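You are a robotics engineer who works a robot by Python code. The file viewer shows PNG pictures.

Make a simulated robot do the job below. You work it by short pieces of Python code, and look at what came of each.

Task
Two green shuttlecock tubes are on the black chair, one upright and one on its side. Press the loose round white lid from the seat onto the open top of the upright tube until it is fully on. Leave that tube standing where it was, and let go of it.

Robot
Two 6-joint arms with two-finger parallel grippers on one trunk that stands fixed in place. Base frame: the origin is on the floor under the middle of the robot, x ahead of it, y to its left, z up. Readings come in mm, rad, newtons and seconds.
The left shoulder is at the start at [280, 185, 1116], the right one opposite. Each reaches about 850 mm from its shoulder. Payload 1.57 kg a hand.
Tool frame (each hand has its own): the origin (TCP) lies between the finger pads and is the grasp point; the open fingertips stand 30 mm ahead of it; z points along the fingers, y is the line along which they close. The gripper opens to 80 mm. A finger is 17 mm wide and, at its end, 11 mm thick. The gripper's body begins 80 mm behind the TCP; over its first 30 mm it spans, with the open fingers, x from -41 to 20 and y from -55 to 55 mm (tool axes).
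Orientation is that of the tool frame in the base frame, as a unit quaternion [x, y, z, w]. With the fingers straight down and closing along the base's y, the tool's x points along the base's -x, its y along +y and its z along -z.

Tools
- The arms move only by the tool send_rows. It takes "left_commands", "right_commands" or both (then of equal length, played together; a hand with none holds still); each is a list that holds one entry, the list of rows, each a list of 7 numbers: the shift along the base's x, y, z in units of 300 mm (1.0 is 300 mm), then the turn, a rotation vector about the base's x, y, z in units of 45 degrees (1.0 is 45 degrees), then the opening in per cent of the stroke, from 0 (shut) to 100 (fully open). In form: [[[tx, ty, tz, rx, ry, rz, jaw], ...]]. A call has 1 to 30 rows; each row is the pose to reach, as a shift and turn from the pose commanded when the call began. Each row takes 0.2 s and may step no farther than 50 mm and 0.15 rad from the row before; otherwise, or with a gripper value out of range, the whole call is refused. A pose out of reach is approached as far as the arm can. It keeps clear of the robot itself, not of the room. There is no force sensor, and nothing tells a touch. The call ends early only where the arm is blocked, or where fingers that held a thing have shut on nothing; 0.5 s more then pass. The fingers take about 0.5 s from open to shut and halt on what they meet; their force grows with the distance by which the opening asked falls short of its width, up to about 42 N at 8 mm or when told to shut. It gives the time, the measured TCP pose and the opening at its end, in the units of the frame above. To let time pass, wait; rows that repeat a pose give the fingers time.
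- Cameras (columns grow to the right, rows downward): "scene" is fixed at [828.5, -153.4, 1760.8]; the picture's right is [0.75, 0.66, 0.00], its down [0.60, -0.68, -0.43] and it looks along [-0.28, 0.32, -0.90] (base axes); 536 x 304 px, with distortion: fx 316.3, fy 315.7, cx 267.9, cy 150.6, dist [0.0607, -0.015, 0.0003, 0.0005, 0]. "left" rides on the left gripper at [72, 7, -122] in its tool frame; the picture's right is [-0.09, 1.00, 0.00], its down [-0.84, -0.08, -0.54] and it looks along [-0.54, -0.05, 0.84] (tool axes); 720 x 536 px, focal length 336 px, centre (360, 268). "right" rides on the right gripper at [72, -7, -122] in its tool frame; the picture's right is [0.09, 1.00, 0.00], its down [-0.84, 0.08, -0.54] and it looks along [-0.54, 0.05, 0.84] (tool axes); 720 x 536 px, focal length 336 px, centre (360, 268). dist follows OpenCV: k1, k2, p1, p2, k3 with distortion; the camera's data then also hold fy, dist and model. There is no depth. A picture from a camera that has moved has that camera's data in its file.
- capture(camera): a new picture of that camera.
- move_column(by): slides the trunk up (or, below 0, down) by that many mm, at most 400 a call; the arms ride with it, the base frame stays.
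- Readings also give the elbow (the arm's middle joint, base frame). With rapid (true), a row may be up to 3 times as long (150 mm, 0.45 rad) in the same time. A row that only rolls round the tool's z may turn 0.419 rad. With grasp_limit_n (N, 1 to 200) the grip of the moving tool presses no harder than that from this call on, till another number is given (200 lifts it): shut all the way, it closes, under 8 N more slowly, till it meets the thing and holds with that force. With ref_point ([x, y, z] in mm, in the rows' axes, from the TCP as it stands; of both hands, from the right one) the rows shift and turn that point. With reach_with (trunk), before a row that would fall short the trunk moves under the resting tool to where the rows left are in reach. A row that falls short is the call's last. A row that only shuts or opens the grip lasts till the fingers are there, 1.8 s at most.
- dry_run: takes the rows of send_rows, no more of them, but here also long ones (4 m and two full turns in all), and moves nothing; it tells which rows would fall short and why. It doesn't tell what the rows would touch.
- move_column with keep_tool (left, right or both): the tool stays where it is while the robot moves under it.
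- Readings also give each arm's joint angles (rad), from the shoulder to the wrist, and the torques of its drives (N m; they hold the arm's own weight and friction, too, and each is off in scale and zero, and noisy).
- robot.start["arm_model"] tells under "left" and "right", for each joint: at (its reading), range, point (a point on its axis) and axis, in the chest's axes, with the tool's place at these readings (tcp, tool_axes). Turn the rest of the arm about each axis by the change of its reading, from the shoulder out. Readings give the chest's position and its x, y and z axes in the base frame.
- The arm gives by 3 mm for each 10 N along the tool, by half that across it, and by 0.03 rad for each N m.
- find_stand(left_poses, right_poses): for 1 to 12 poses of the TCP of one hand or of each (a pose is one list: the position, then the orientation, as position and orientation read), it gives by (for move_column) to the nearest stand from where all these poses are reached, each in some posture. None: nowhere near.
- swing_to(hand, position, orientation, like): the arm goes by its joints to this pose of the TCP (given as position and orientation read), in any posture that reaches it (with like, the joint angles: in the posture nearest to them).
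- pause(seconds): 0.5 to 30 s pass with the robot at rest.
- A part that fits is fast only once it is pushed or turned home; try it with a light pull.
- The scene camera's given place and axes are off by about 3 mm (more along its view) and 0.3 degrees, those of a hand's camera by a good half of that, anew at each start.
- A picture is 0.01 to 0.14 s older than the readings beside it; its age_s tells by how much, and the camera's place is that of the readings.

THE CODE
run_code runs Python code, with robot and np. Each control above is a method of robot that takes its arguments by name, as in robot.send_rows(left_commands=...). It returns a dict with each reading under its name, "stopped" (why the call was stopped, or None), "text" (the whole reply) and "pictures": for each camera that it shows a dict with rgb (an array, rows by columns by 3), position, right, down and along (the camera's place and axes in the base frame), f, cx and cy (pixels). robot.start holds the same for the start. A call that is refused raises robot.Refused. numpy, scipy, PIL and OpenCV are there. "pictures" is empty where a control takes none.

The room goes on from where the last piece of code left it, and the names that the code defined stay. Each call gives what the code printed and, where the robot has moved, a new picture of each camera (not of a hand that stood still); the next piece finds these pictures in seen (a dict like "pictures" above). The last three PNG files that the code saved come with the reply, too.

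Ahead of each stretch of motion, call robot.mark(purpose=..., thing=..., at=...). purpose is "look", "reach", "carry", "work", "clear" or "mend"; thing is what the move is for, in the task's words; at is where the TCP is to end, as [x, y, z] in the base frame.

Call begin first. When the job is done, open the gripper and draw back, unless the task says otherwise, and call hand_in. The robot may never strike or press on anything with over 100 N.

Request:
begin()

```text
The code runs in /workdir/runs/start0.
time: 0.0
left_position: [517.4, 288.9, 1237.1]
left_orientation: [0.0, 1.0, 0.0, 0.001]
left_opening: 79.9
left_joint angles: [0.414, -0.216, 0.0, 1.85, 0.0, 1.508, -0.415]
left_joint torques: [-0.45, -3.86, -0.07, -5.64, -0.01, 0.06, -0.01]
left_elbow: [246.1, 170.4, 1447.3]
right_position: [570.9, -211.2, 1157.2]
right_orientation: [0.0, 1.0, 0.0, 0.0]
right_opening: 80.0
right_joint angles: [0.087, -0.089, 0.0, 2.004, 0.0, 1.229, -0.087]
right_joint torques: [-0.41, -6.28, 0.27, -5.72, 0.06, 0.07, 0.01]
right_elbow: [286.9, -184.7, 1449.0]
trunk travel left (down, up): [-711.0, 279.0]
chest position: [281.7, 0.3, 1115.5]
chest axes: [[1.0, -0.0002, -0.0001], [0.0002, 1.0, 0.0], [0.0001, 0.0, 1.0]]
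at 0 s; pictures: scene, right, left
```

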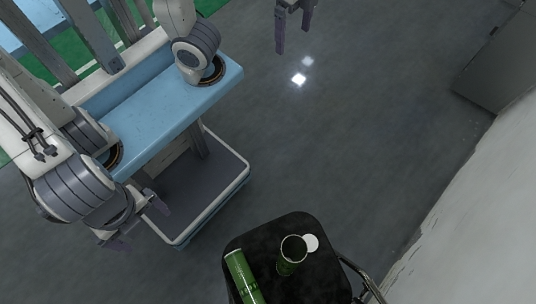

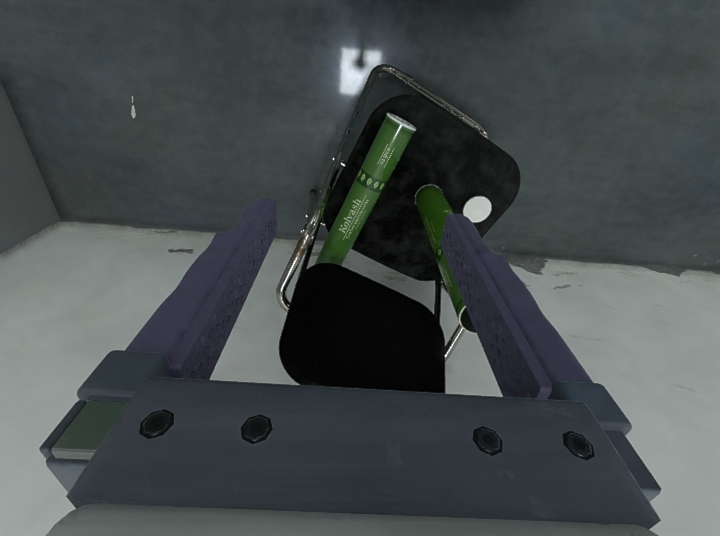

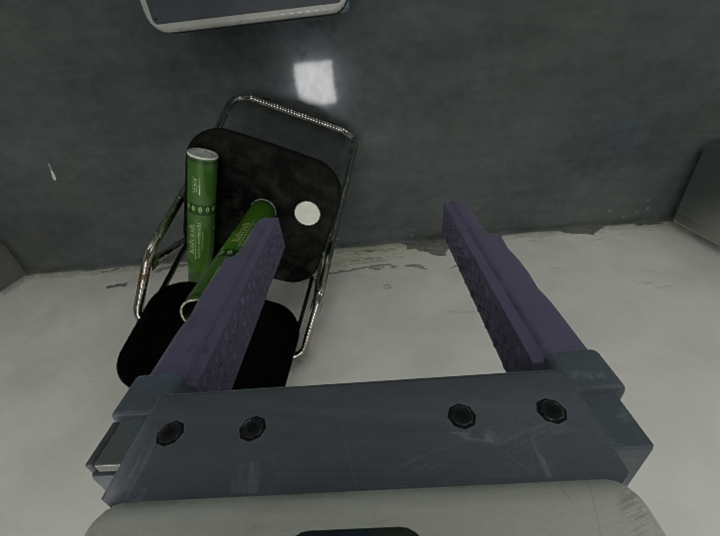

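```python
import cv2, json
from PIL import Image
S=robot.start
print(S.keys())
for k,p in S['pictures'].items():
    print(k,{a:b for a,b in p.items() if a!='rgb'})
print(S['arm_model'])
def crop(p,box,s,name):
    im=Image.fromarray(np.asarray(p['rgb']).astype(np.uint8)).crop(box)
    im=im.resize((im.width*s,im.height*s),Image.BICUBIC); im.save(name)
P0=S['pictures']
crop(P0['scene'],(200,190,400,304),6,'a.png')
crop(P0['right'],(270,50,550,400),3,'b.png')
crop(P0['left'],(110,80,370,400),3,'c.png')
```

```text
dict_keys(['stopped', 'text', 'time', 'left_position', 'left_orientation', 'left_opening', 'left_joint angles', 'left_joint torques', 'left_elbow', 'right_position', 'right_orientation', 'right_opening', 'right_joint angles', 'right_joint torques', 'right_elbow', 'trunk travel left (down, up)', 'chest position', 'chest axes', 'pictures', 'arm_model'])
scene {'position': array([ 828.5, -153.4, 1760.8]), 'right': array([0.7473, 0.6645, 0.    ]), 'down': array([ 0.6003, -0.6751, -0.4288]), 'along': array([-0.2849,  0.3204, -0.9034]), 'f': 316.3, 'cx': 267.9, 'cy': 150.6, 'fy': 315.7, 'dist': array([ 0.0607, -0.015 ,  0.0003,  0.0005,  0.    ]), 'model': 'radial', 'age_s': 0.018}
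right {'position': array([ 499.7, -217.6, 1277.9]), 'right': array([-9.230e-02,  9.957e-01,  7.000e-04]), 'down': array([0.8371, 0.0771, 0.5415]), 'along': array([ 0.5393,  0.0506, -0.8407]), 'f': 336.2, 'cx': 360.0, 'cy': 268.0, 'age_s': 0.033}
left {'position': array([ 444.2,  294.4, 1358.1]), 'right': array([9.290e-02, 9.957e-01, 6.000e-04]), 'down': array([ 0.8366, -0.0784,  0.5421]), 'along': array([ 0.5399, -0.0498, -0.8403]), 'f': 336.2, 'cx': 360.0, 'cy': 268.0, 'age_s': 0.023}
{'left': {'at': [0.41452, -0.21625, 0.0, 1.84953, -0.00017, 1.50849, -0.41469], 'range': [[-1.95477, 1.95477], [-0.31416, 2.70526], [0.0, 0.0], [0.03491, 2.56563], [-2.86234, 2.86234], [-2.00713, 2.00713], [-3.00197, 3.00197]], 'point': [[-0.1, 185.0, -99.9], [-0.1, 185.0, 0.1], [-19.4, 176.5, 96.4], [-32.9, 170.5, 328.7], [54.3, 208.9, 358.3], [235.3, 288.6, 345.9], [235.3, 288.6, 275.9]], 'axis': [[-0.0001, 0.0, 1.0], [-0.4027, 0.9153, 0.0], [0.0, 0.0, 0.0], [-0.4027, 0.9153, 0.0], [-0.9135, -0.402, 0.0624], [-0.4027, 0.9153, 0.0001], [0.0001, 0.0, 1.0]], 'slides': [False, False, False, False, False, False, False], 'tcp': [235.3, 288.6, 120.9], 'tool_axes': [[-1.0, 0.0002, 0.0001], [0.0002, 1.0, 0.0], [-0.0001, 0.0, -1.0]]}, 'right': {'at': [0.08727, -0.08919, 0.0, 2.00294, 0.0, 1.22801, -0.08709], 'range': [[-1.95477, 1.95477], [-0.31416, 2.70526], [0.0, 0.0], [0.03491, 2.56563], [-2.86234, 2.86234], [-2.00713, 2.00713], [-3.00197, 3.00197]], 'point': [[-0.1, -185.0, -99.9], [-0.1, -185.0, 0.1], [-8.8, -184.2, 98.3], [5.9, -185.5, 330.6], [105.3, -194.2, 332.6], [291.2, -210.5, 266.0], [291.2, -210.5, 196.0]], 'axis': [[0.0001, 0.0, -1.0], [0.0872, 0.9962, 0.0], [0.0, 0.0, 0.0], [0.0872, 0.9962, 0.0], [0.9382, -0.0821, -0.3362], [0.0872, 0.9962, -0.0001], [0.0, -0.0001, -1.0]], 'slides':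 [False, False, False, False, False, False, False], 'tcp': [291.2, -210.5, 41.0], 'tool_axes': [[-1.0, 0.0002, 0.0], [0.0002, 1.0, -0.0001], [0.0, -0.0001, -1.0]]}}
at 0 s; pictures: a.png, b.png, c.png
```

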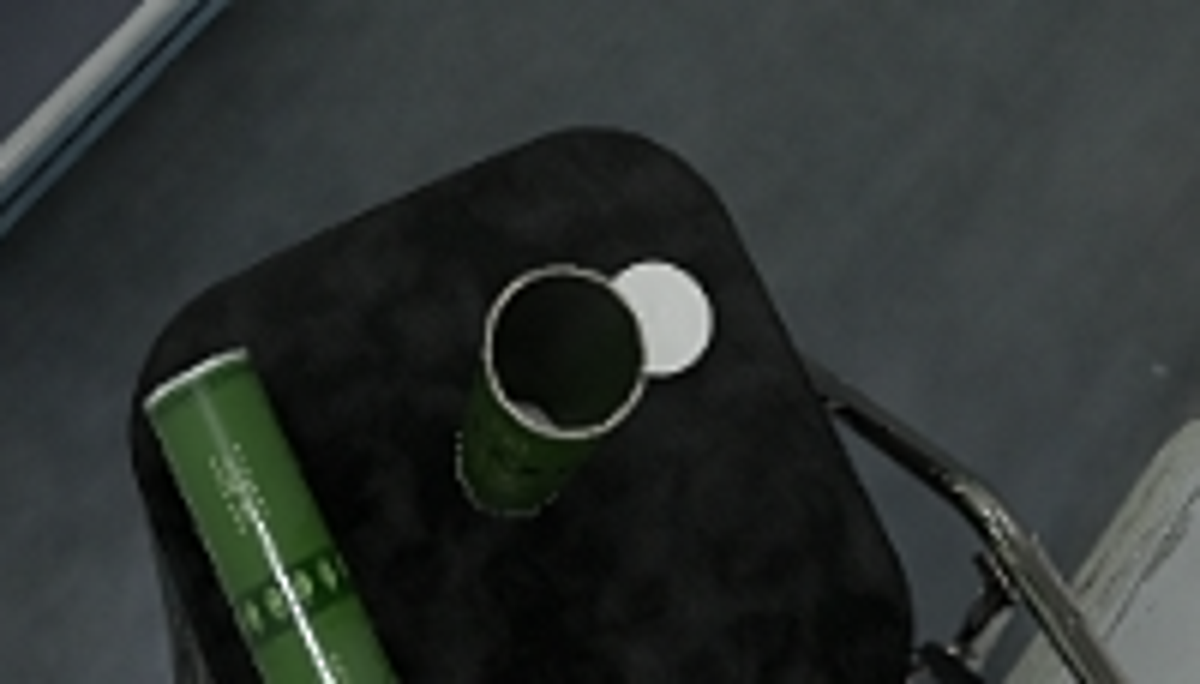

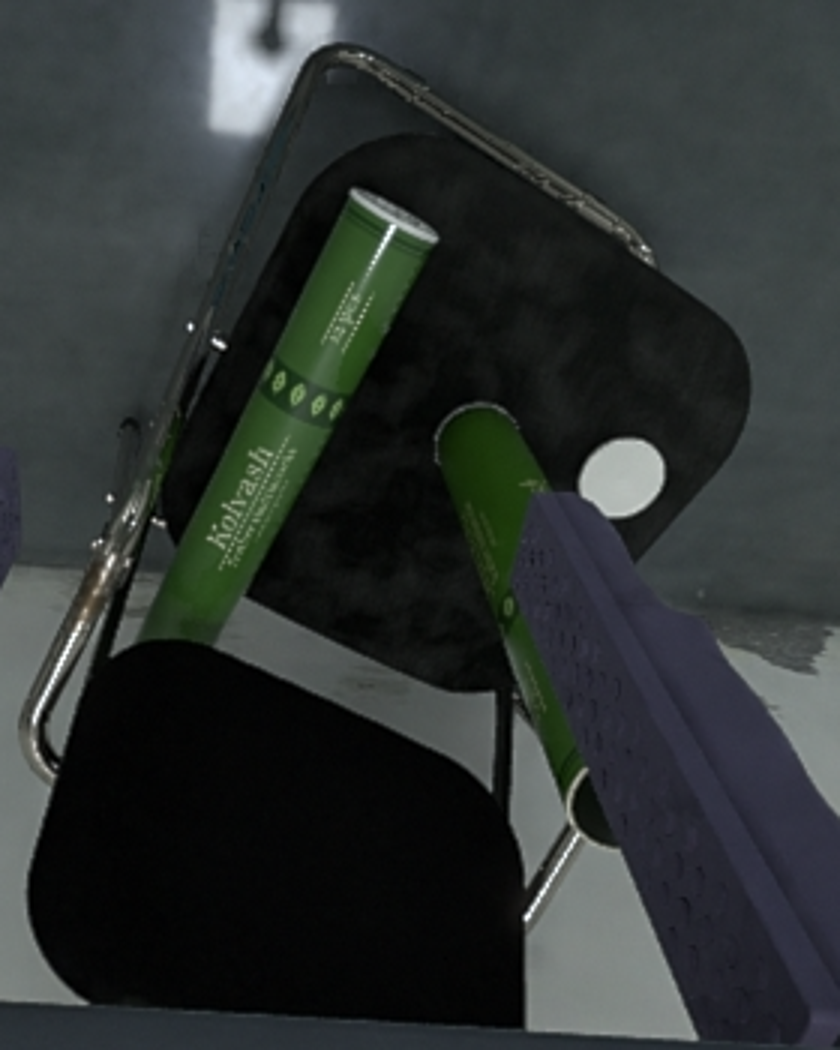

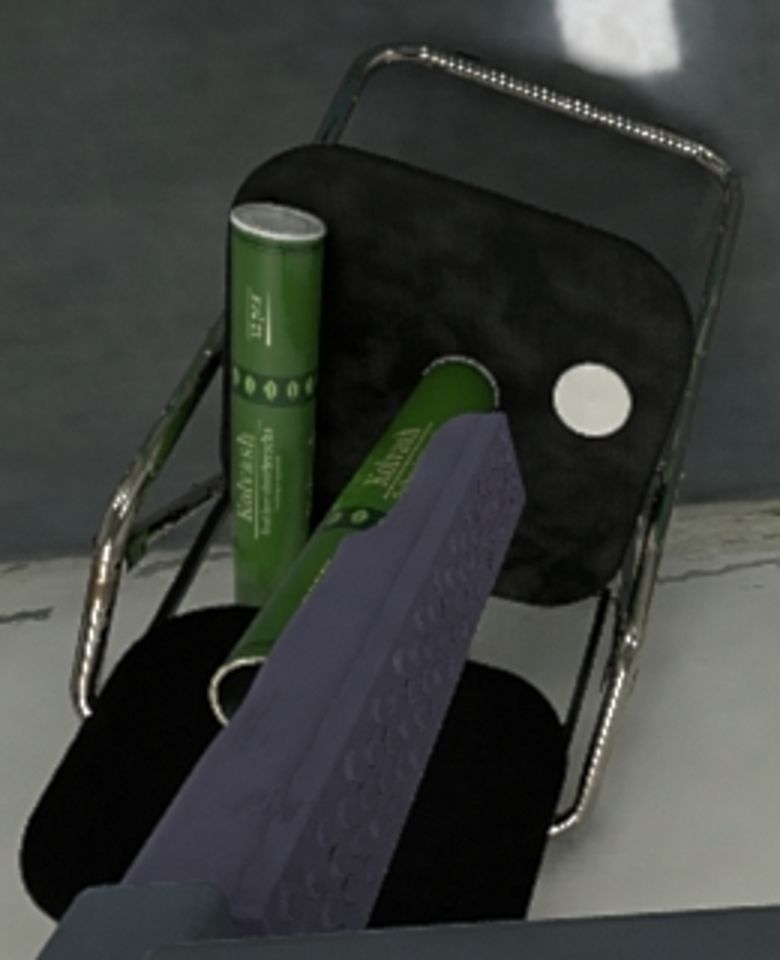

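```python
from scipy.optimize import least_squares
from scipy.spatial.transform import Rotation as Rot
def camR(p): return np.array([p['right'],p['down'],p['along']])
def K(p): return np.array([[p['f'],0,p['cx']],[0,p.get('fy',p['f']),p['cy']],[0,0,1.]])
def dist(p): 
    d=p.get('dist',None); return np.zeros(5) if d is None else np.array(d,float)
def ray(p,u,v):
    x=cv2.undistortPoints(np.array([[[u,v]]],float),K(p),dist(p))[0,0]
    d=camR(p).T@np.array([x[0],x[1],1]); return d/np.linalg.norm(d)
def proj(p,X):
    X=np.atleast_2d(np.array(X,float)); c=(X-p['position'])@camR(p).T
    return cv2.projectPoints(c,np.zeros(3),np.zeros(3),K(p),dist(p))[0][:,0]
def tri(obs):
    A=np.zeros((3,3));b=np.zeros(3)
    for p,u,v in obs:
        d=ray(p,u,v);M=np.eye(3)-np.outer(d,d);A+=M;b+=M@p['position']
    X=np.linalg.solve(A,b)
    return X,[np.round(proj(p,X)[0]-[u,v],1) for p,u,v in obs]
def onz(p,u,v,z):
    d=ray(p,u,v); return p['position']+d*(z-p['position'][2])/d[2]
sc,r,l=P0['scene'],P0['right'],P0['left']
def fs(x,y): return (sc,200+x/6-.5,190+y/6-.5)
def fr(x,y): return (r,270+x/3-.5,50+y/3-.5)
def fl(x,y): return (l,110+x/3-.5,80+y/3-.5)
print('lid',tri([fs(657,319),fr(622,478),fl(592,400)]))
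print('top',tri([fs(565,351),fr(606,807),fl(252,695)]))
print('base',tri([fs(510,460),fr(478,445),fl(458,395)]))
print('lying end',tri([fs(197,378),fr(395,215),fl(278,222)]))
for z in (450,460,470):
  print(z,np.linalg.norm(onz(*fl(553,400),z)-onz(*fl(632,400),z)),np.linalg.norm(onz(*fs(657,261),z)-onz(*fs(657,378),z)))
```

```text
lid (array([810.08592653, 110.15655465, 476.77280521]), [array([ 0. , -0.1]), array([-0.3,  0.9]), array([-0.1, -0.6])])
top (array([796.56788784, -24.33218147, 914.67464048]), [array([-1.6,  2.6]), array([ 5.1, -3.3]), array([1., 3.])])
base (array([794.76679854, -17.08658344, 470.70303342]), [array([ 0.5, -0.4]), array([-0.7,  0.9]), array([-0.5, -0.9])])
lying end (array([ 617.72576669, -116.75369149,  501.91069222]), [array([0.5, 0.3]), array([0.3, 0.6]), array([-1. , -1.1])])
450 76.52977557927699 75.5655413257985
460 75.6870294546291 74.98905718385619
470 74.84428332998114 74.41257304191394
at 0 s; pictures: none, as the robot has not moved
```

```python
from scipy.ndimage import map_coordinates
def gray(p): return np.asarray(p['rgb']).astype(float).mean(2)
def circ(c,R,n=72,nrm=(0,0,1)):
    nrm=np.array(nrm,float);nrm/=np.linalg.norm(nrm)
    a=np.cross([0,1,0],nrm);a/=np.linalg.norm(a);b=np.cross(nrm,a)
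    t=np.linspace(0,2*np.pi,n,endpoint=False)
    return np.array(c)+R*(np.outer(np.cos(t),a)+np.outer(np.sin(t),b))
def overlay(p,box,s,curves,name,gam=1.0):
    im=Image.fromarray((255*(np.asarray(p['rgb'])/255.)**gam).astype(np.uint8)).crop(box)
    im=np.array(im.resize((im.width*s,im.height*s),Image.BICUBIC))
    for i,C in enumerate(curves):
        uv=(proj(p,C)+.5-np.array(box[:2]))*s
        for u,v in uv:
            if abs(u)<1e4 and abs(v)<1e4: cv2.circle(im,(int(u),int(v)),1,[(255,0,0),(0,255,255),(255,255,0),(255,0,255)][i%4],-1)
    Image.fromarray(im).save(name)
overlay(sc,(270,225,330,285),16,[],'a.png',.7)
overlay(r,(405,175,505,345),7,[],'b.png',.7)
overlay(l,(170,190,330,330),7,[],'c.png',.7)
```

```text
at 0 s; pictures: a.png, b.png, c.png
```

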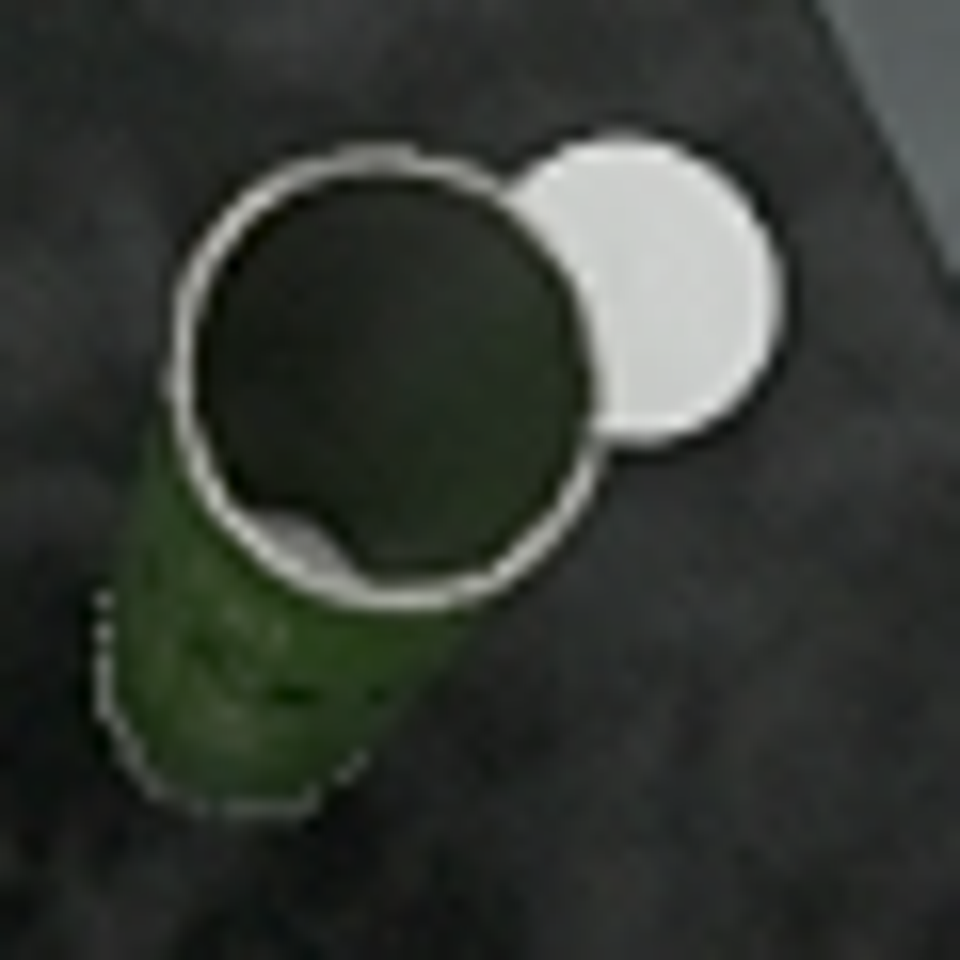

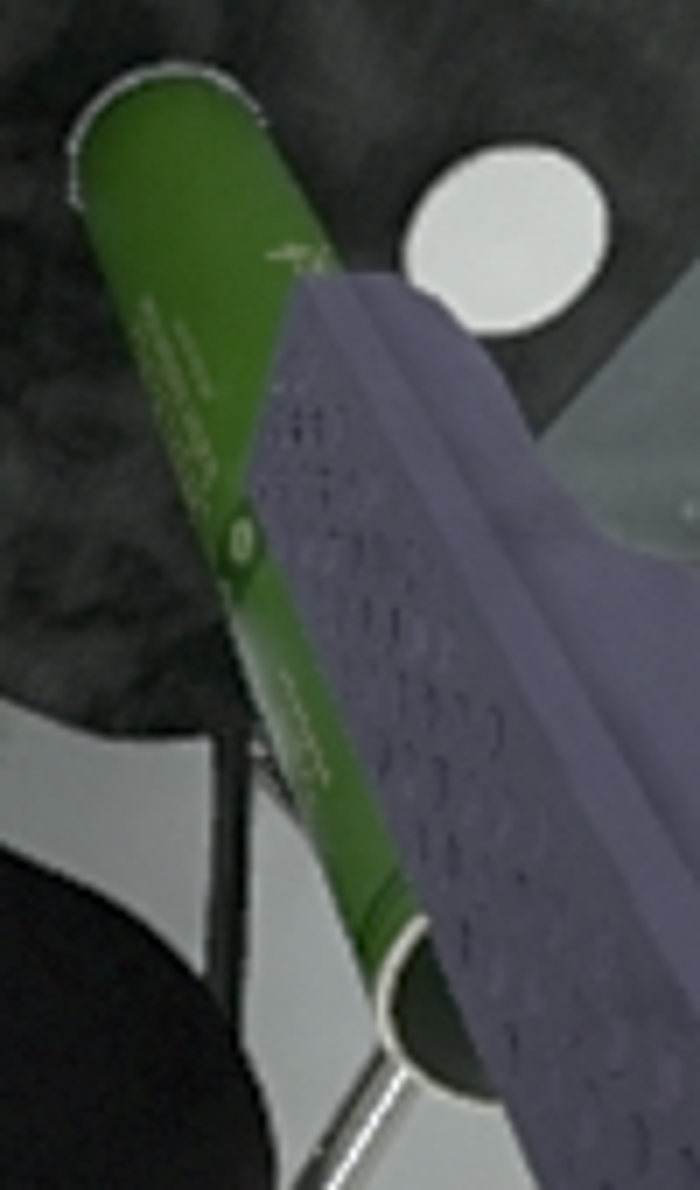

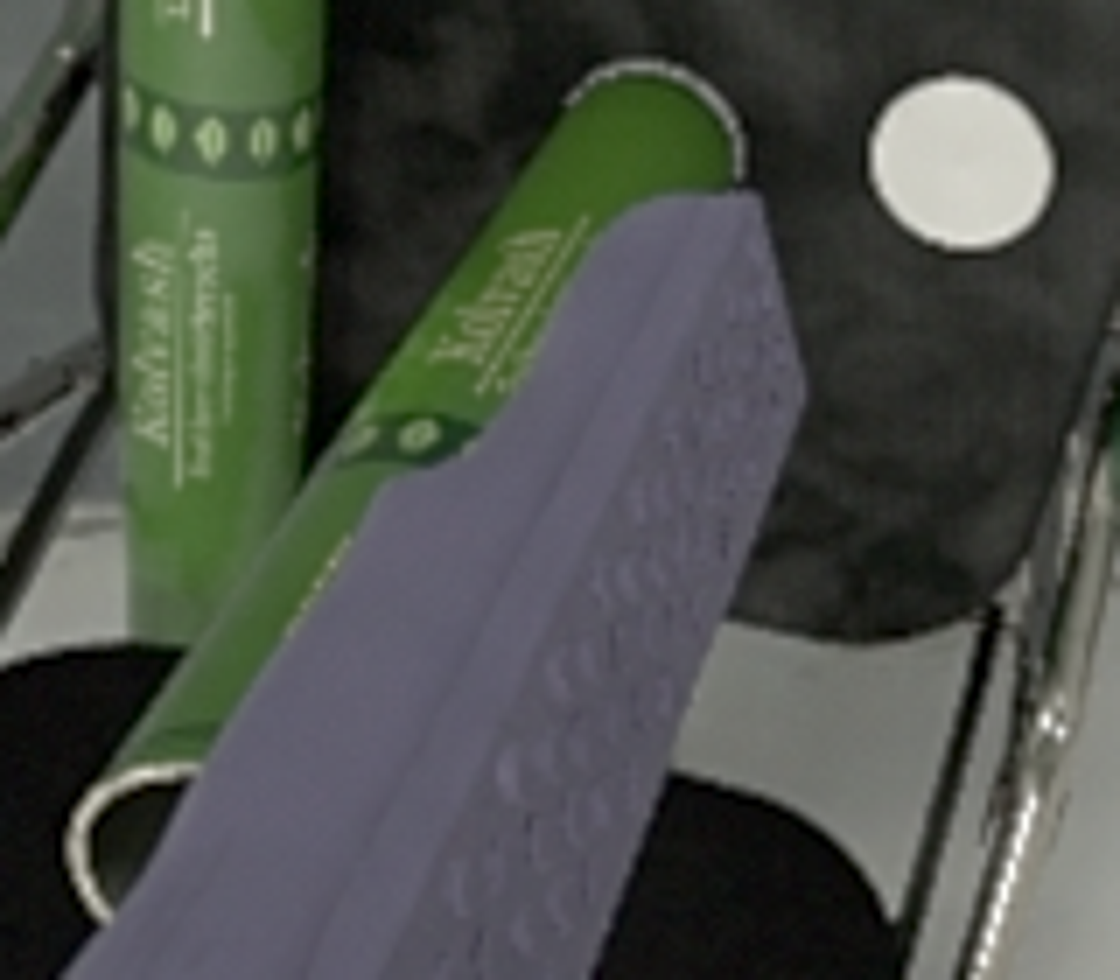

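```python
def conv(box,s,pts): return np.array(pts,float)/s+np.array(box[:2])-.5
def fitcirc(obs,x0,fix={}):
    def res(x):
        x=x.copy()
        for k,v in fix.items(): x[k]=v
        out=[]
        for p,uv in obs:
            for u,v in uv:
                X=onz(p,u,v,x[2]); out.append((np.linalg.norm(X[:2]-x[:2])-x[3])*p['f']/np.linalg.norm(X-p['position']))
        return np.array(out)
    s=least_squares(res,np.array(x0,float),loss='soft_l1',f_scale=.5); x=s.x.copy()
    for k,v in fix.items(): x[k]=v
    return x.round(2),np.std(s.fun).round(2)
rimobs0=[(sc,conv((270,225),16,[(380,157),(270,190),(200,270),(180,370),(205,480),(280,565),(400,600),(500,578),(575,500),(600,440),(480,180)])),
 (r,conv((405,175),7,[(420,920),(392,960),(383,1010),(400,1060),(440,1090),(490,1102)])),
 (l,conv((170,190),7,[(190,771),(140,777),(95,808),(77,850),(85,890),(108,920)]))]
print('rim',fitcirc(rimobs0,[795,-20,900,35]))
baseobs0=[(sc,conv((270,225),16,[(104,600),(102,680),(125,755),(190,802),(280,812),(355,768)])),
 (r,conv((405,175),7,[(75,200),(76,145),(115,88),(180,68),(230,85),(260,120)])),
 (l,conv((170,190),7,[(570,100),(600,72),(645,65),(700,88),(735,130),(740,175)]))]
print('base',fitcirc(baseobs0,[795,-20,470,35]))
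lidobs0=[(sc,conv((270,225),16,[(530,175),(620,135),(720,172),(780,290),(745,390),(640,441)])),
 (r,conv((405,175),7,[(404,255),(440,180),(520,145),(590,172),(609,225),(575,297),(490,335)])),
 (l,conv((170,190),7,[(871,155),(897,98),(958,76),(1025,103),(1055,168),(1025,230),(965,250),(900,222)]))]
print('lid',fitcirc(lidobs0,[810,110,470,35]))
# backrest / frame
print('back R top corner',tri([(r,281,355),(l,120,375)]))
print('frame bend R',tri([(r,280,298),(l,138,312)]))
print('frame bend L',tri([(r,446,356),(l,298,356)]))
overlay(r,(250,40,560,400),3,[],'b.png',.5)
overlay(l,(100,80,380,400),3,[],'c.png',.5)
overlay(sc,(0,0,536,304),3,[],'a.png',.7)
```

```text
rim (array([796.46, -15.49, 914.52,  33.21]), np.float64(0.71))
base (array([794.58, -15.64, 469.48,  35.55]), np.float64(0.45))
lid (array([810.27, 110.42, 477.04,  36.81]), np.float64(0.49))
back R top corner (array([1020.98754645, -325.65411341,  822.64801795]), [array([-0.7,  5.7]), array([ 0.6, -4.8])])
frame bend R (array([ 981.37470086, -354.74960042,  666.4537107 ]), [array([ 0.5, -3. ]), array([-0.1,  2.6])])
frame bend L (array([1128.28888735,   57.20822428,  697.04019535]), [array([0. , 5.1]), array([-0.1, -4.5])])
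at 0 s; pictures: b.png, c.png, a.png
```

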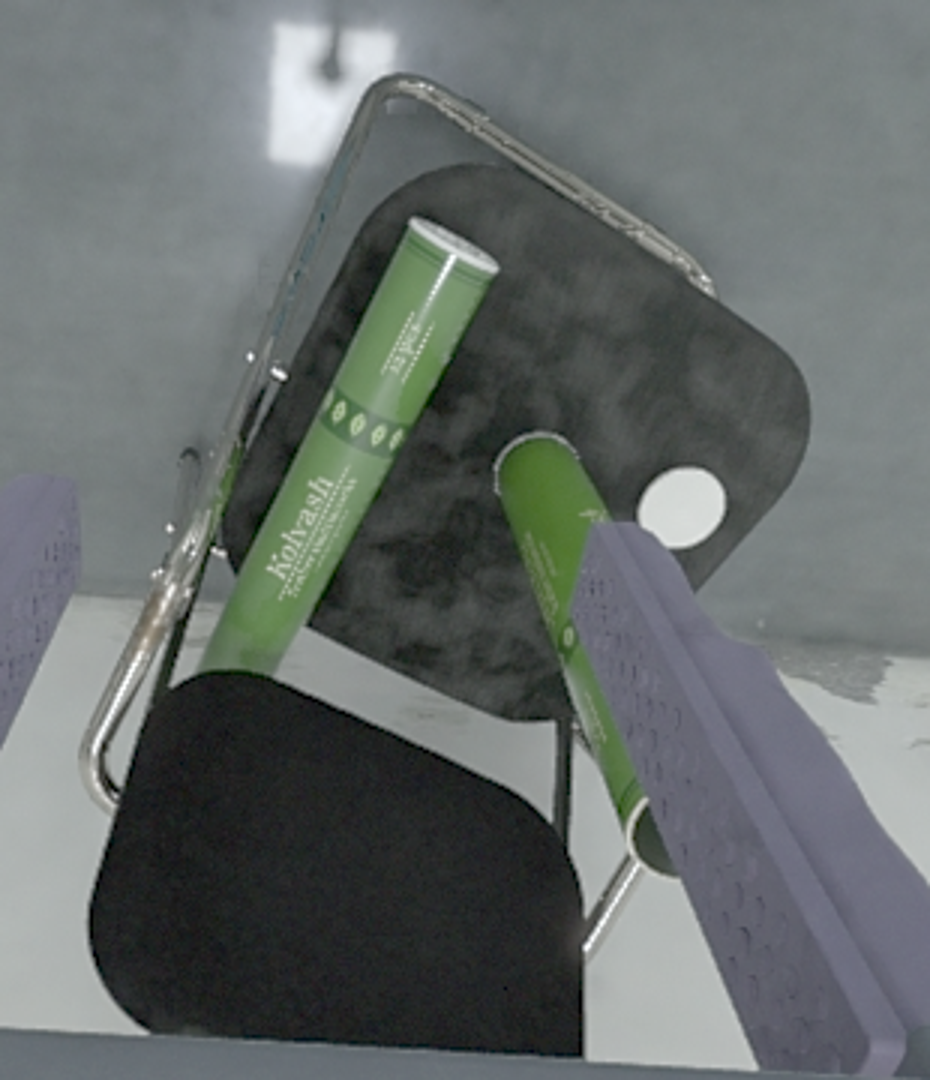

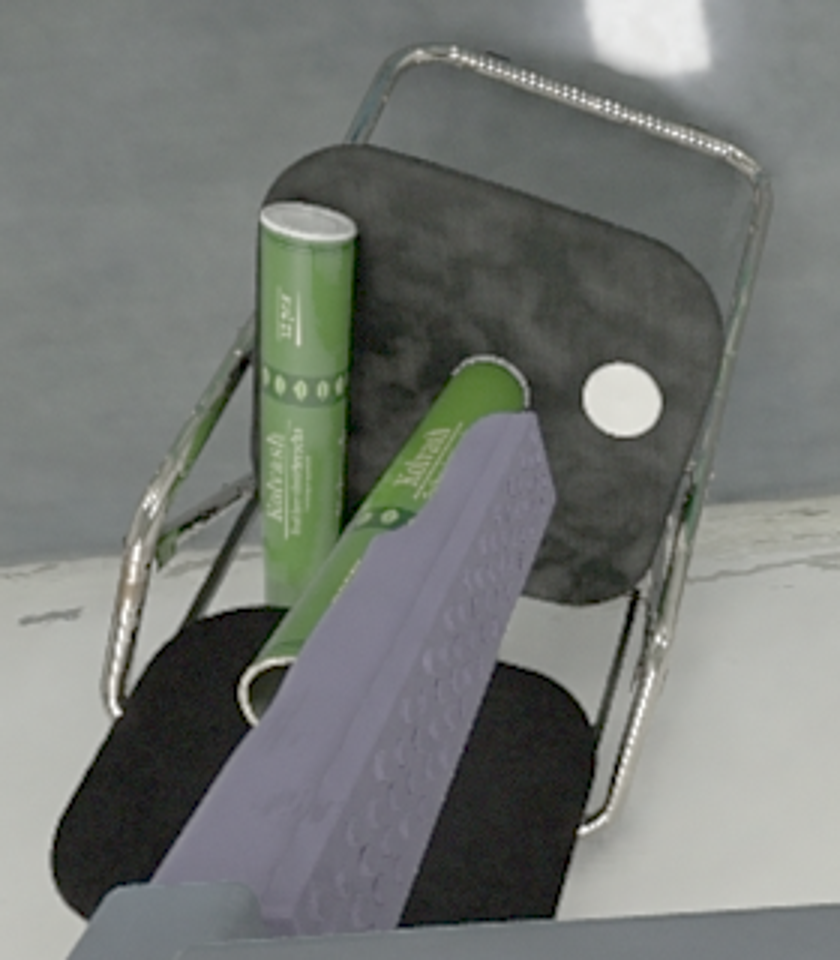

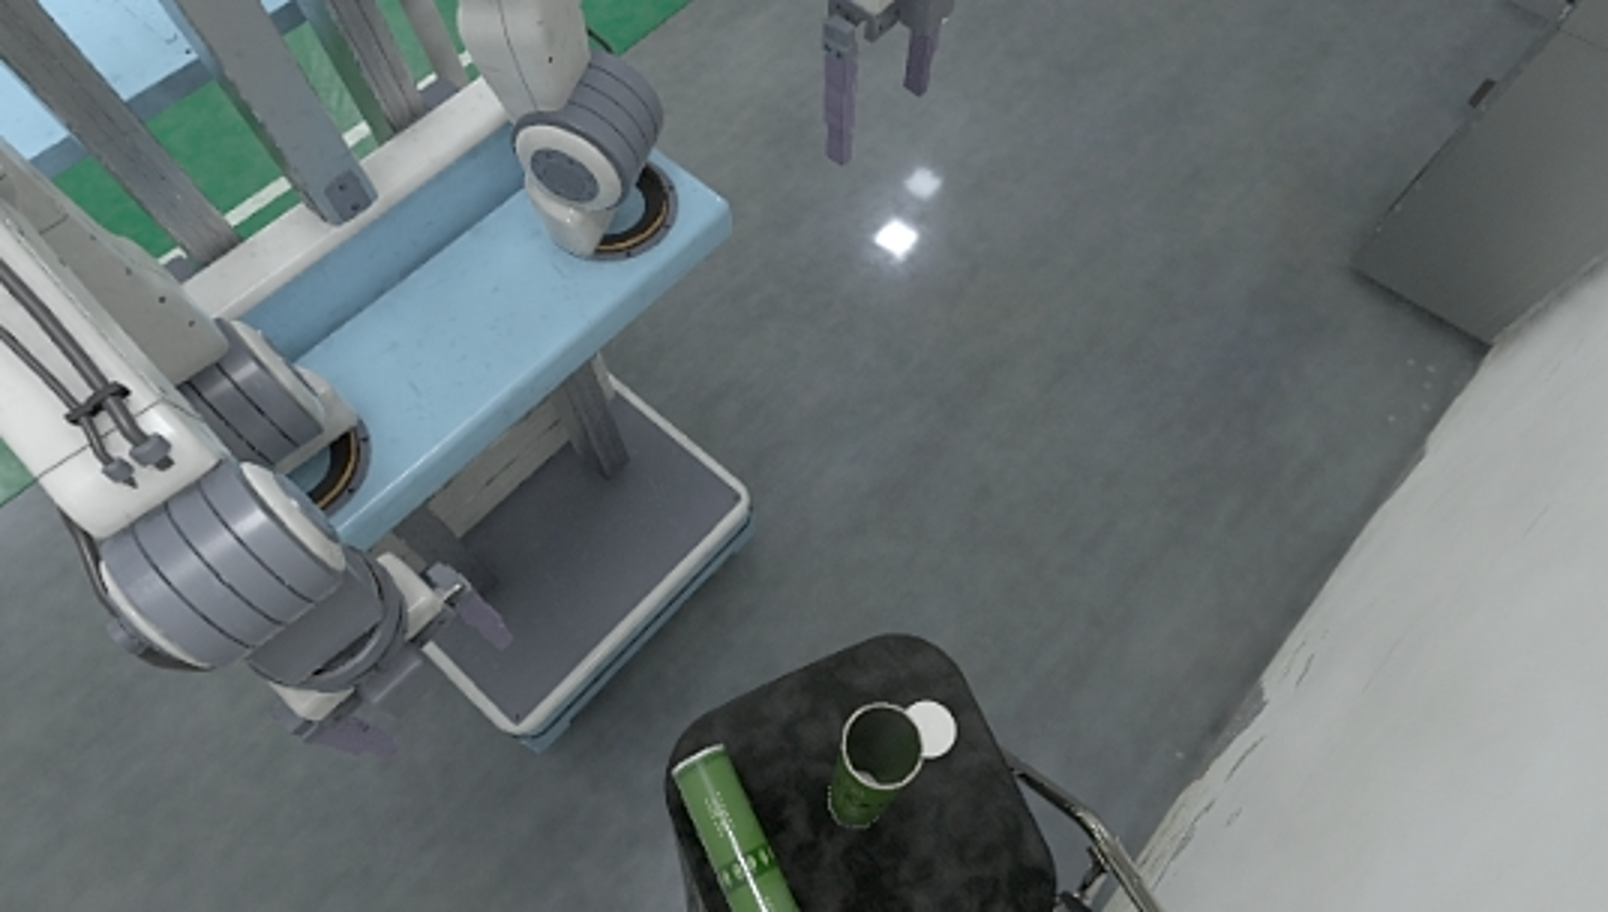

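```python
AM=S['arm_model']
def fk(h,q,chest):
    m=AM[h];R=np.eye(3);t=np.zeros(3);pts=[]
    for i in range(7):
        a=np.array(m['axis'][i]);p=np.array(m['point'][i]);pts.append(R@p+t+chest)
        if np.linalg.norm(a)<.5: continue
        Ri=Rot.from_rotvec(a/np.linalg.norm(a)*(q[i]-m['at'][i])).as_matrix()
        t=R@(p-Ri@p)+t;R=R@Ri
    return R@np.array(m['tcp'])+t+chest,Rot.from_matrix(R@np.array(m['tool_axes']).T),np.array(pts)
def ik(h,p,R,chest,q0):
    def res(q):
        pp,RR,_=fk(h,q,chest);return np.r_[pp-p,200*(RR*R.inv()).as_rotvec(),q[2]]
    s=least_squares(res,np.array(q0,float));return s.x,np.abs(s.fun).max()
DOWN=Rot.from_quat([0,1,0,0])
def Rz(d): return Rot.from_euler('z',d,degrees=True)
def Ry(d): return Rot.from_euler('y',d,degrees=True)
RL=Rz(-7)*DOWN
hd=18.2; RR_=Rz(hd)*Ry(-90)*DOWN; ad=RR_.apply([0,0,1]); print(RR_.as_matrix().round(2))
T=np.array([795.5,-15.5,914.])
ch=np.array(S['chest position'])+[0,0,-130]
Lp=[[810,110,500],[810,110,575],[805,90,985],[795.5,-15.5,985],[795.5,-15.5,925]]
Rp=[T+[0,0,-50]-ad*110,T+[0,0,-50]-ad*10]
for p in Lp: q,e=ik('left',np.array(p),RL,ch,[0,1,0,1,0,1,0]);print(p,q.round(2),round(e,2),fk('left',q,ch)[2][3].round())
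for p in Rp: q,e=ik('right',p,RR_,ch,[-.3,1,0,2,0,-1.4,0]);print(p,q.round(2),round(e,2),fk('right',q,ch)[2][[3,5]].round())
print(robot.find_stand(left_poses=[list(p)+list(RL.as_quat()) for p in Lp],right_poses=[list(p)+list(RR_.as_quat()) for p in Rp])['text'])
overlay(l,(220,180,520,300),5,[],'a.png',.6)
overlay(r,(220,180,520,300),5,[],'b.png',.6)
```

```text
[[-0.   -0.31  0.95]
 [-0.    0.95  0.31]
 [-1.    0.   -0.  ]]
[810, 110, 500] [-0.14  1.62  0.    0.85 -0.    0.66  0.02] 0.0 [605. 139. 933.]
[810, 110, 575] [-0.14  1.39  0.    1.11 -0.    0.65  0.02] 0.0 [ 608.  139. 1011.]
[805, 90, 985] [-0.18  0.7   0.    1.01 -0.    1.43  0.06] 0.0 [ 516.  142. 1215.]
[795.5, -15.5, 985] [-0.37  0.79 -0.    0.84 -0.    1.51  0.25] 0.0 [ 523.   91. 1191.]
[795.5, -15.5, 925] [-0.37  0.8  -0.    1.02 -0.    1.32  0.25] 0.0 [ 524.   90. 1189.]
[691.00307433 -49.85684104 864.        ] [-0.32  0.96  0.    2.59  0.   -1.98  0.  ] 0.0 [[ 556.  -94. 1146.]
 [ 477. -120.  864.]]
[786.00027948 -18.62334919 864.        ] [-0.32  0.92  0.    2.26  0.   -1.61  0.  ] 0.0 [[ 550.  -96. 1157.]
 [ 572.  -89.  864.]]
by: None
at 0 s; pictures: scene, a.png, b.png
```

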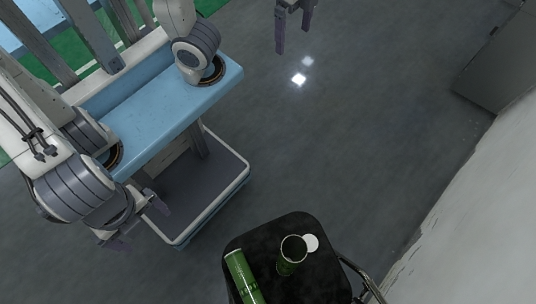

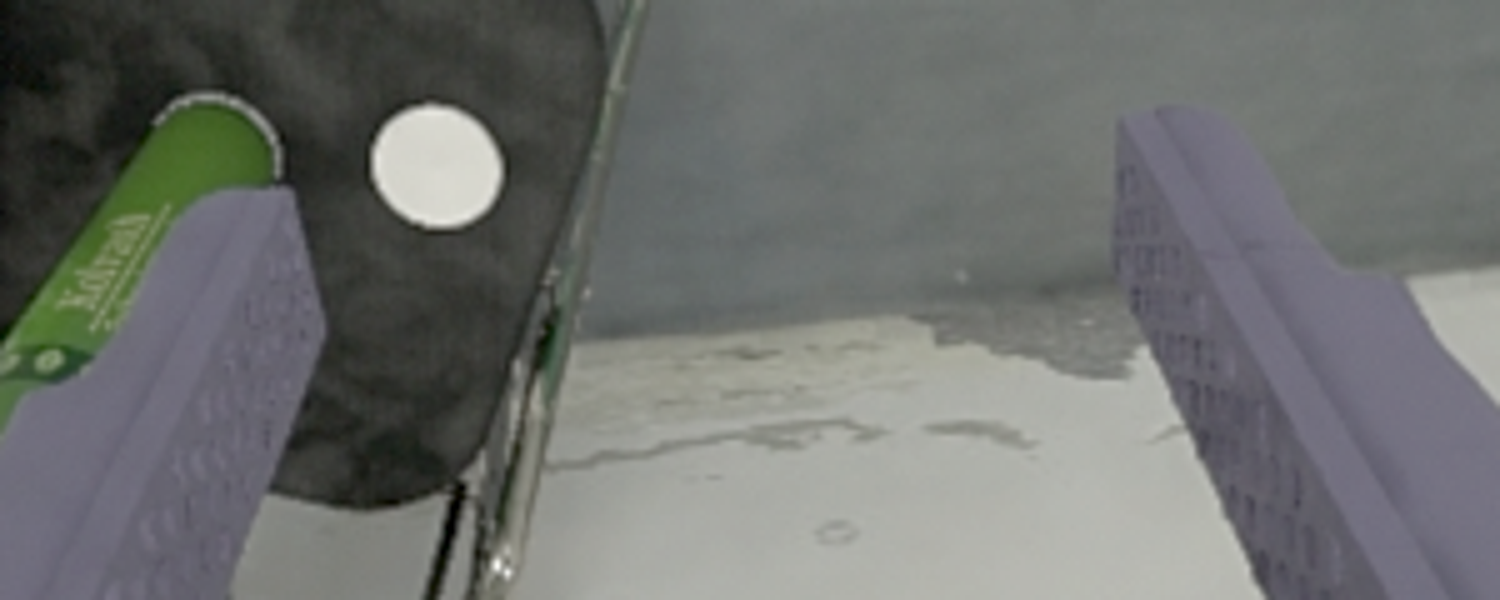

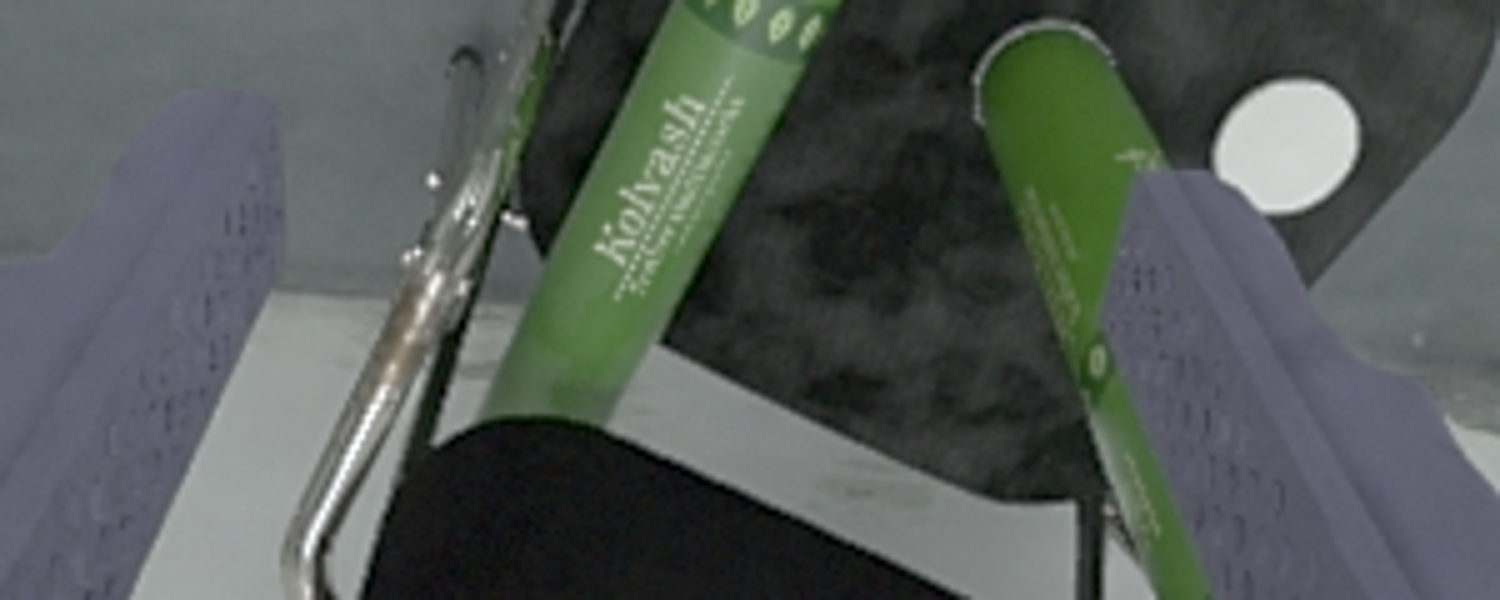

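```python
for tilt in (10,15,20):
    RR_=Rz(hd)*Ry(-90+tilt)*DOWN; ad=RR_.apply([0,0,1])
    G=T+[0,0,-48]
    Rp=[G-ad*95,G-ad*14]
    for p in Rp: q,e=ik('right',p,RR_,ch,[-.3,1,0,2,0,-1.4,0]);print(tilt,p.round(),q.round(2),round(e,2),fk('right',q,ch)[2][5].round())
    print(robot.find_stand(left_poses=[list(p)+list(RL.as_quat()) for p in Lp],right_poses=[list(p)+list(RR_.as_quat()) for p in Rp])['text'])
def tool2base(rd,h,X): return np.array(rd[h+'_position'])+Rot.from_quat(rd[h+'_orientation']).apply(X)
def base2tool(rd,h,X): return Rot.from_quat(rd[h+'_orientation']).inv().apply(np.array(X)-np.array(rd[h+'_position']))
for h,p,pts in (('left',l,[(293,188),(326,330),(1119,116),(1114,258)]),('right',r,[(278,100),(286,245),(1137,172),(1101,315)])):
    for u,v in conv((220,180),5,pts):
        print(h,base2tool(S,h,onz(p,u,v,S[h+'_position'][2]-30)).round(1))
```

```text
10 [707. -45. 882.] [-0.32  0.7   0.    2.61  0.   -1.56  0.  ] 0.0 [ 496. -114.  922.]
10 [782. -20. 868.] [-0.32  0.77  0.    2.32  0.   -1.34  0.  ] 0.0 [572. -89. 908.]
by: None
15 [708. -44. 891.] [-0.32  0.58  0.    2.61  0.   -1.35  0.  ] 0.0 [ 502. -112.  949.]
15 [783. -20. 870.] [-0.32  0.71 -0.    2.32  0.   -1.19  0.  ] 0.0 [576. -88. 928.]
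by: None
20 [711. -43. 898.] [-0.32  0.47  0.    2.59  0.   -1.14  0.  ] 0.0 [ 510. -109.  975.]
20 [783. -20. 871.] [-0.32  0.64  0.    2.3   0.   -1.03 -0.  ] 0.0 [582. -86. 948.]
by: None
left [  9.3 -40.4  30. ]
left [ -6.5 -40.6  30. ]
left [ 9.3 39.4 30. ]
left [-5.8 39.5 30. ]
right [  9.1 -40.7  30. ]
right [ -6.1 -40.6  30. ]
right [ 9.3 41.6 30. ]
right [-6.4 41.6 30. ]
at 0 s; pictures: scene
```

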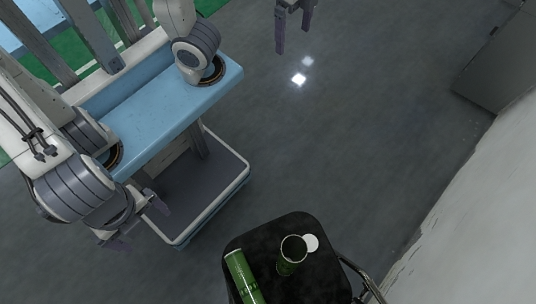

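```python
from scipy.spatial.transform import Slerp
hd=75
ad=np.array([np.cos(np.radians(hd)),np.sin(np.radians(hd)),0])
RR_=Rot.from_matrix(np.array([[0,0,1],np.cross(ad,[0,0,1]),ad]).T)
G=T+[0,0,-55]
Rp=[G-ad*105,G-ad*10]
print(robot.find_stand(left_poses=[list(map(float,p))+list(RL.as_quat()) for p in Lp],right_poses=[list(p)+list(RR_.as_quat()) for p in Rp])['text'])
print(robot.find_stand(left_poses=[list(map(float,p))+list(RL.as_quat()) for p in Lp])['text'])
print(robot.find_stand(left_poses=[list(map(float,p))+list(RL.as_quat()) for p in Lp[:2]])['text'])
p0=np.array(S['right_position'])+[0,0,-130];q=np.array(S['right_joint angles'])
sl=Slerp([0,1],Rot.concatenate([DOWN,RR_]))
for s in np.linspace(0,1,11):
    p=p0+(Rp[0]-p0)*s;R=sl(s);q,e=ik('right',p,R,ch,q)
    pts=p+R.apply([[0,55,30],[0,-55,30],[-41,55,-80],[-41,-55,-80]])
    print(p.round(),q.round(2),round(e,2),np.linalg.norm(pts[:,:2]-T[:2],axis=1).min().round(),fk('right',q,ch)[2][5].round())
print(ik('right',Rp[1],RR_,ch,q))
```

```text
by: None
by: None
by: -300.0
[ 571. -211. 1027.] [ 0.09 -0.1  -0.    2.01  0.    1.23 -0.09] 0.0 231.0 [ 571. -211. 1252.]
[ 591. -202. 1010.] [ 0.15  0.05 -0.    1.92  0.14  1.29 -0.05] 0.0 211.0 [ 612. -235. 1232.]
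[ 610. -192.  994.] [ 0.2   0.19 -0.    1.84  0.27  1.36 -0.01] 0.0 198.0 [ 648. -260. 1205.]
[ 630. -183.  977.] [0.25 0.33 0.   1.77 0.4  1.42 0.04] 0.0 182.0 [ 678. -285. 1171.]
[ 650. -173.  960.] [0.29 0.45 0.   1.71 0.54 1.46 0.1 ] 0.0 157.0 [ 701. -308. 1133.]
[ 670. -164.  943.] [0.32 0.57 0.   1.67 0.68 1.5  0.16] 0.0 133.0 [ 717. -328. 1089.]
[ 689. -155.  926.] [ 0.34  0.69 -0.    1.64  0.83  1.53  0.22] 0.0 113.0 [ 726. -343. 1043.]
[ 709. -145.  909.] [0.36 0.79 0.   1.63 0.98 1.55 0.28] 0.0 98.0 [ 729. -352.  996.]
[ 729. -136.  893.] [0.36 0.89 0.   1.63 1.14 1.57 0.33] 0.0 89.0 [ 727. -354.  948.]
[ 749. -126.  876.] [ 0.36  0.98 -0.    1.64  1.32  1.58  0.37] 0.0 88.0 [ 720. -348.  902.]
[ 768. -117.  859.] [ 0.34  1.07 -0.    1.66  1.5   1.6   0.41] 0.0 93.0 [ 710. -334.  859.]
(array([ 1.26863687e-01,  1.07470251e+00, -2.70743770e-23,  1.64826660e+00,
        1.69425846e+00,  1.51616765e+00,  4.15276472e-01]), np.float64(2.4980018054066026e-12))
at 0 s; pictures: scene
```

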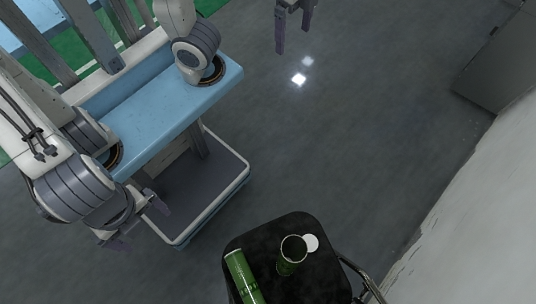

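```python
cmd={h:[np.array(S[h+'_position']),Rot.from_quat(S[h+'_orientation'])] for h in('left','right')}
def mkrows(h,poses):
    p0,R0=cmd[h]
    return [[float(x) for x in np.r_[(np.array(p)-p0)/300,(R*R0.inv()).as_rotvec()/(np.pi/4),j]] for p,R,j in poses]
for p in Lp: print(p,robot.find_stand(left_poses=[list(map(float,p))+list(RL.as_quat())])['text'])
for dz in (130,160,200,250):
    o=np.array([0,0,dz])
    print(dz,robot.dry_run(left_commands=[mkrows('left',[(np.array(p)+o,RL,100) for p in [Lp[1],Lp[0],[810,110,960],Lp[3],Lp[4]]])])['text'])
```

```text
[810, 110, 500] by: -400.0
[810, 110, 575] by: -300.0
[805, 90, 985] by: 100.0
[795.5, -15.5, 985] by: 100.0
[795.5, -15.5, 925] by: 0.0
130 every row is in reach
160 every row is in reach
200 left hand would fall short: row 4 (row 4: the arm is stretched; short by 7.0 mm and 0.0 rad; another posture of the arm reaches the last pose; with reach_with the robot looks for a place from which the rows are in reach)
250 left hand would fall short: row 4, 5 (row 4: joint 5 at its end (1 is at the shoulder); short by 106.0 mm and 0.0 rad; another posture of the arm reaches the last pose; with reach_with the robot looks for a place from which the rows are in reach)
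at 0 s; pictures: scene
```

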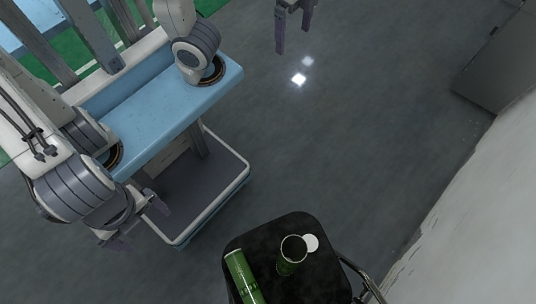

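```python
def smooth(n):
    t=np.arange(1,n+1)/n; return t*t*(3-2*t)
def bez(C,s):
    C=[np.array(c,float) for c in C]
    while len(C)>1: C=[a+(b-a)*s for a,b in zip(C[:-1],C[1:])]
    return C[0]
def path(h,ctrl,R1,n,jaw):
    p0,R0=cmd[h];C=[p0]+list(ctrl)
    u=np.linspace(0,1,400);PP=np.array([bez(C,x) for x in u]);L=np.r_[0,np.cumsum(np.linalg.norm(np.diff(PP,axis=0),axis=1))]
    sl=Slerp([0,1],Rot.concatenate([R0,R1]))
    return [(bez(C,np.interp(s*L[-1],L,u)),sl(min(s,1)),jaw) for s in smooth(n)]
def go(left=None,right=None,**kw):
    a={}
    if left: a['left_commands']=[mkrows('left',left)]
    if right: a['right_commands']=[mkrows('right',right)]
    rd=robot.send_rows(**a,**kw)
    for h,P in(('left',left),('right',right)):
        if P: cmd[h]=[np.array(P[-1][0],float),P[-1][1]]
    print(rd['text']); print('stopped',rd['stopped']); return rd
robot.mark(purpose='reach',thing='upright tube',at=[float(x) for x in Rp[0]])
rd=robot.move_column(by=-130); print(rd['text'])
dzc=rd['chest position'][2]-S['chest position'][2]
for h in cmd: cmd[h][0]=cmd[h][0]+[0,0,dzc]
P=path('right',[Rp[0]-ad*70+[0,0,10],Rp[0]],RR_,22,100)
d=robot.dry_run(right_commands=[mkrows('right',P)])['text'];print(d)
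if 'every row' in d: rd1=go(right=P)
```

```text
time: 2.0
left_position: [516.3, 289.1, 1107.0]
left_orientation: [0.0, 1.0, 0.0, 0.001]
left_opening: 79.9
left_joint angles: [0.415, -0.216, 0.0, 1.847, 0.0, 1.51, -0.415]
left_joint torques: [-0.35, -3.28, -0.01, -5.5, -0.05, 0.05, 0.01]
left_elbow: [247.2, 171.5, 1316.0]
right_position: [571.4, -210.3, 1027.7]
right_orientation: [0.0, 1.0, 0.0, 0.0]
right_opening: 80.0
right_joint angles: [0.087, -0.089, 0.0, 2.002, 0.0, 1.23, -0.087]
right_joint torques: [-0.4, -6.52, 0.32, -5.82, 0.06, 0.03, 0.02]
right_elbow: [288.5, -183.8, 1318.3]
trunk travel left (down, up): [-581.0, 409.0]
chest position: [280.4, -0.0, 986.1]
chest axes: [[1.0, 0.0, 0.0], [0.0, 1.0, 0.0], [0.0, 0.0, 1.0]]
every row is in reach
Traceback (most recent call last):
  File "code9", line 27, in <module>
    if 'every row' in d: rd1=go(right=P)
                             ~~^^^^^^^^^
  File "code9", line 17, in go
    rd=robot.send_rows(**a,**kw)
Refused: row 11 steps farther than a row can; nothing moved
at 2 s; pictures: scene, right, left
```

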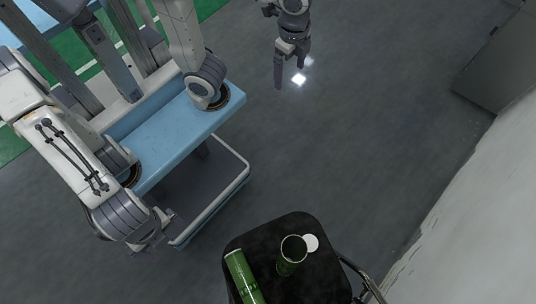

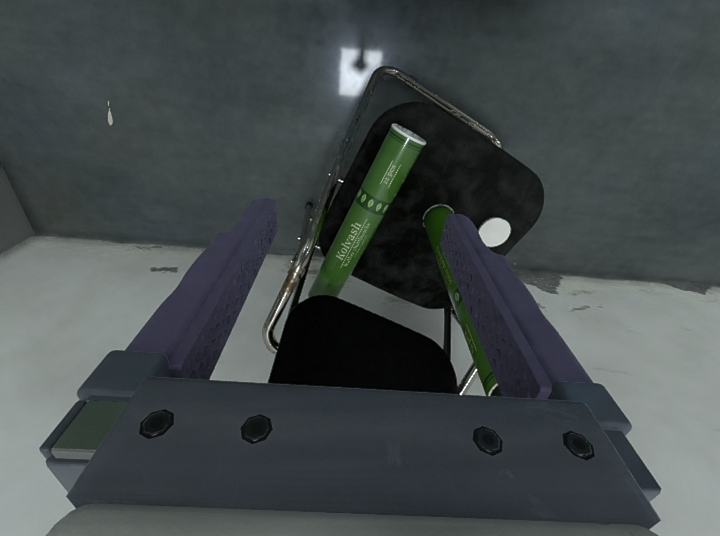

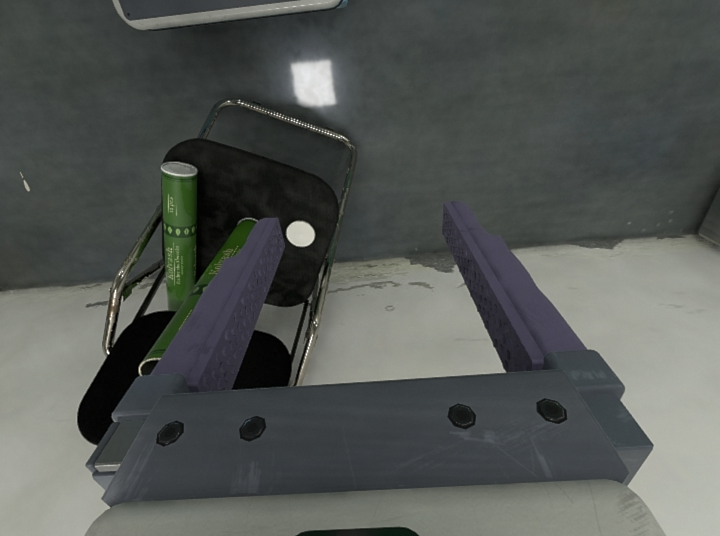

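```python
P1=dict(seen); rd0b=rd
cmd['left']=[np.array([516.5,288.9,1107.]),DOWN];cmd['right']=[np.array([571.2,-210.7,1027.3]),DOWN]
P=path('right',[Rp[0]-ad*70+[0,0,10],Rp[0]],RR_,25,100)
rd2=go(right=P)
```

```text
time: 7.6
left_position: [515.7, 289.3, 1106.3]
left_orientation: [0.0, 1.0, 0.0, 0.001]
left_opening: 79.9
left_joint angles: [0.415, -0.215, 0.0, 1.85, 0.0, 1.508, -0.415]
left_joint torques: [-0.4, -3.8, -0.16, -5.29, -0.04, 0.07, 0.03]
left_elbow: [247.2, 171.5, 1316.0]
right_position: [770.0, -116.0, 856.8]
right_orientation: [0.563, 0.429, 0.559, -0.431]
right_opening: 80.0
right_joint angles: [0.332, 1.079, 0.0, 1.651, 1.508, 1.597, 0.415]
right_joint torques: [-0.74, -17.58, 0.29, -2.8, 0.56, 0.85, -0.03]
right_elbow: [568.4, -284.3, 1111.1]
right joints allow a turn about the tool's z of: [2.443, -3.316]
trunk travel left (down, up): [-581.0, 409.0]
chest position: [280.5, -0.0, 986.3]
chest axes: [[1.0, 0.0, -0.0001], [0.0, 1.0, 0.0], [0.0001, 0.0, 1.0]]
stopped None
at 8 s; pictures: scene, right
```

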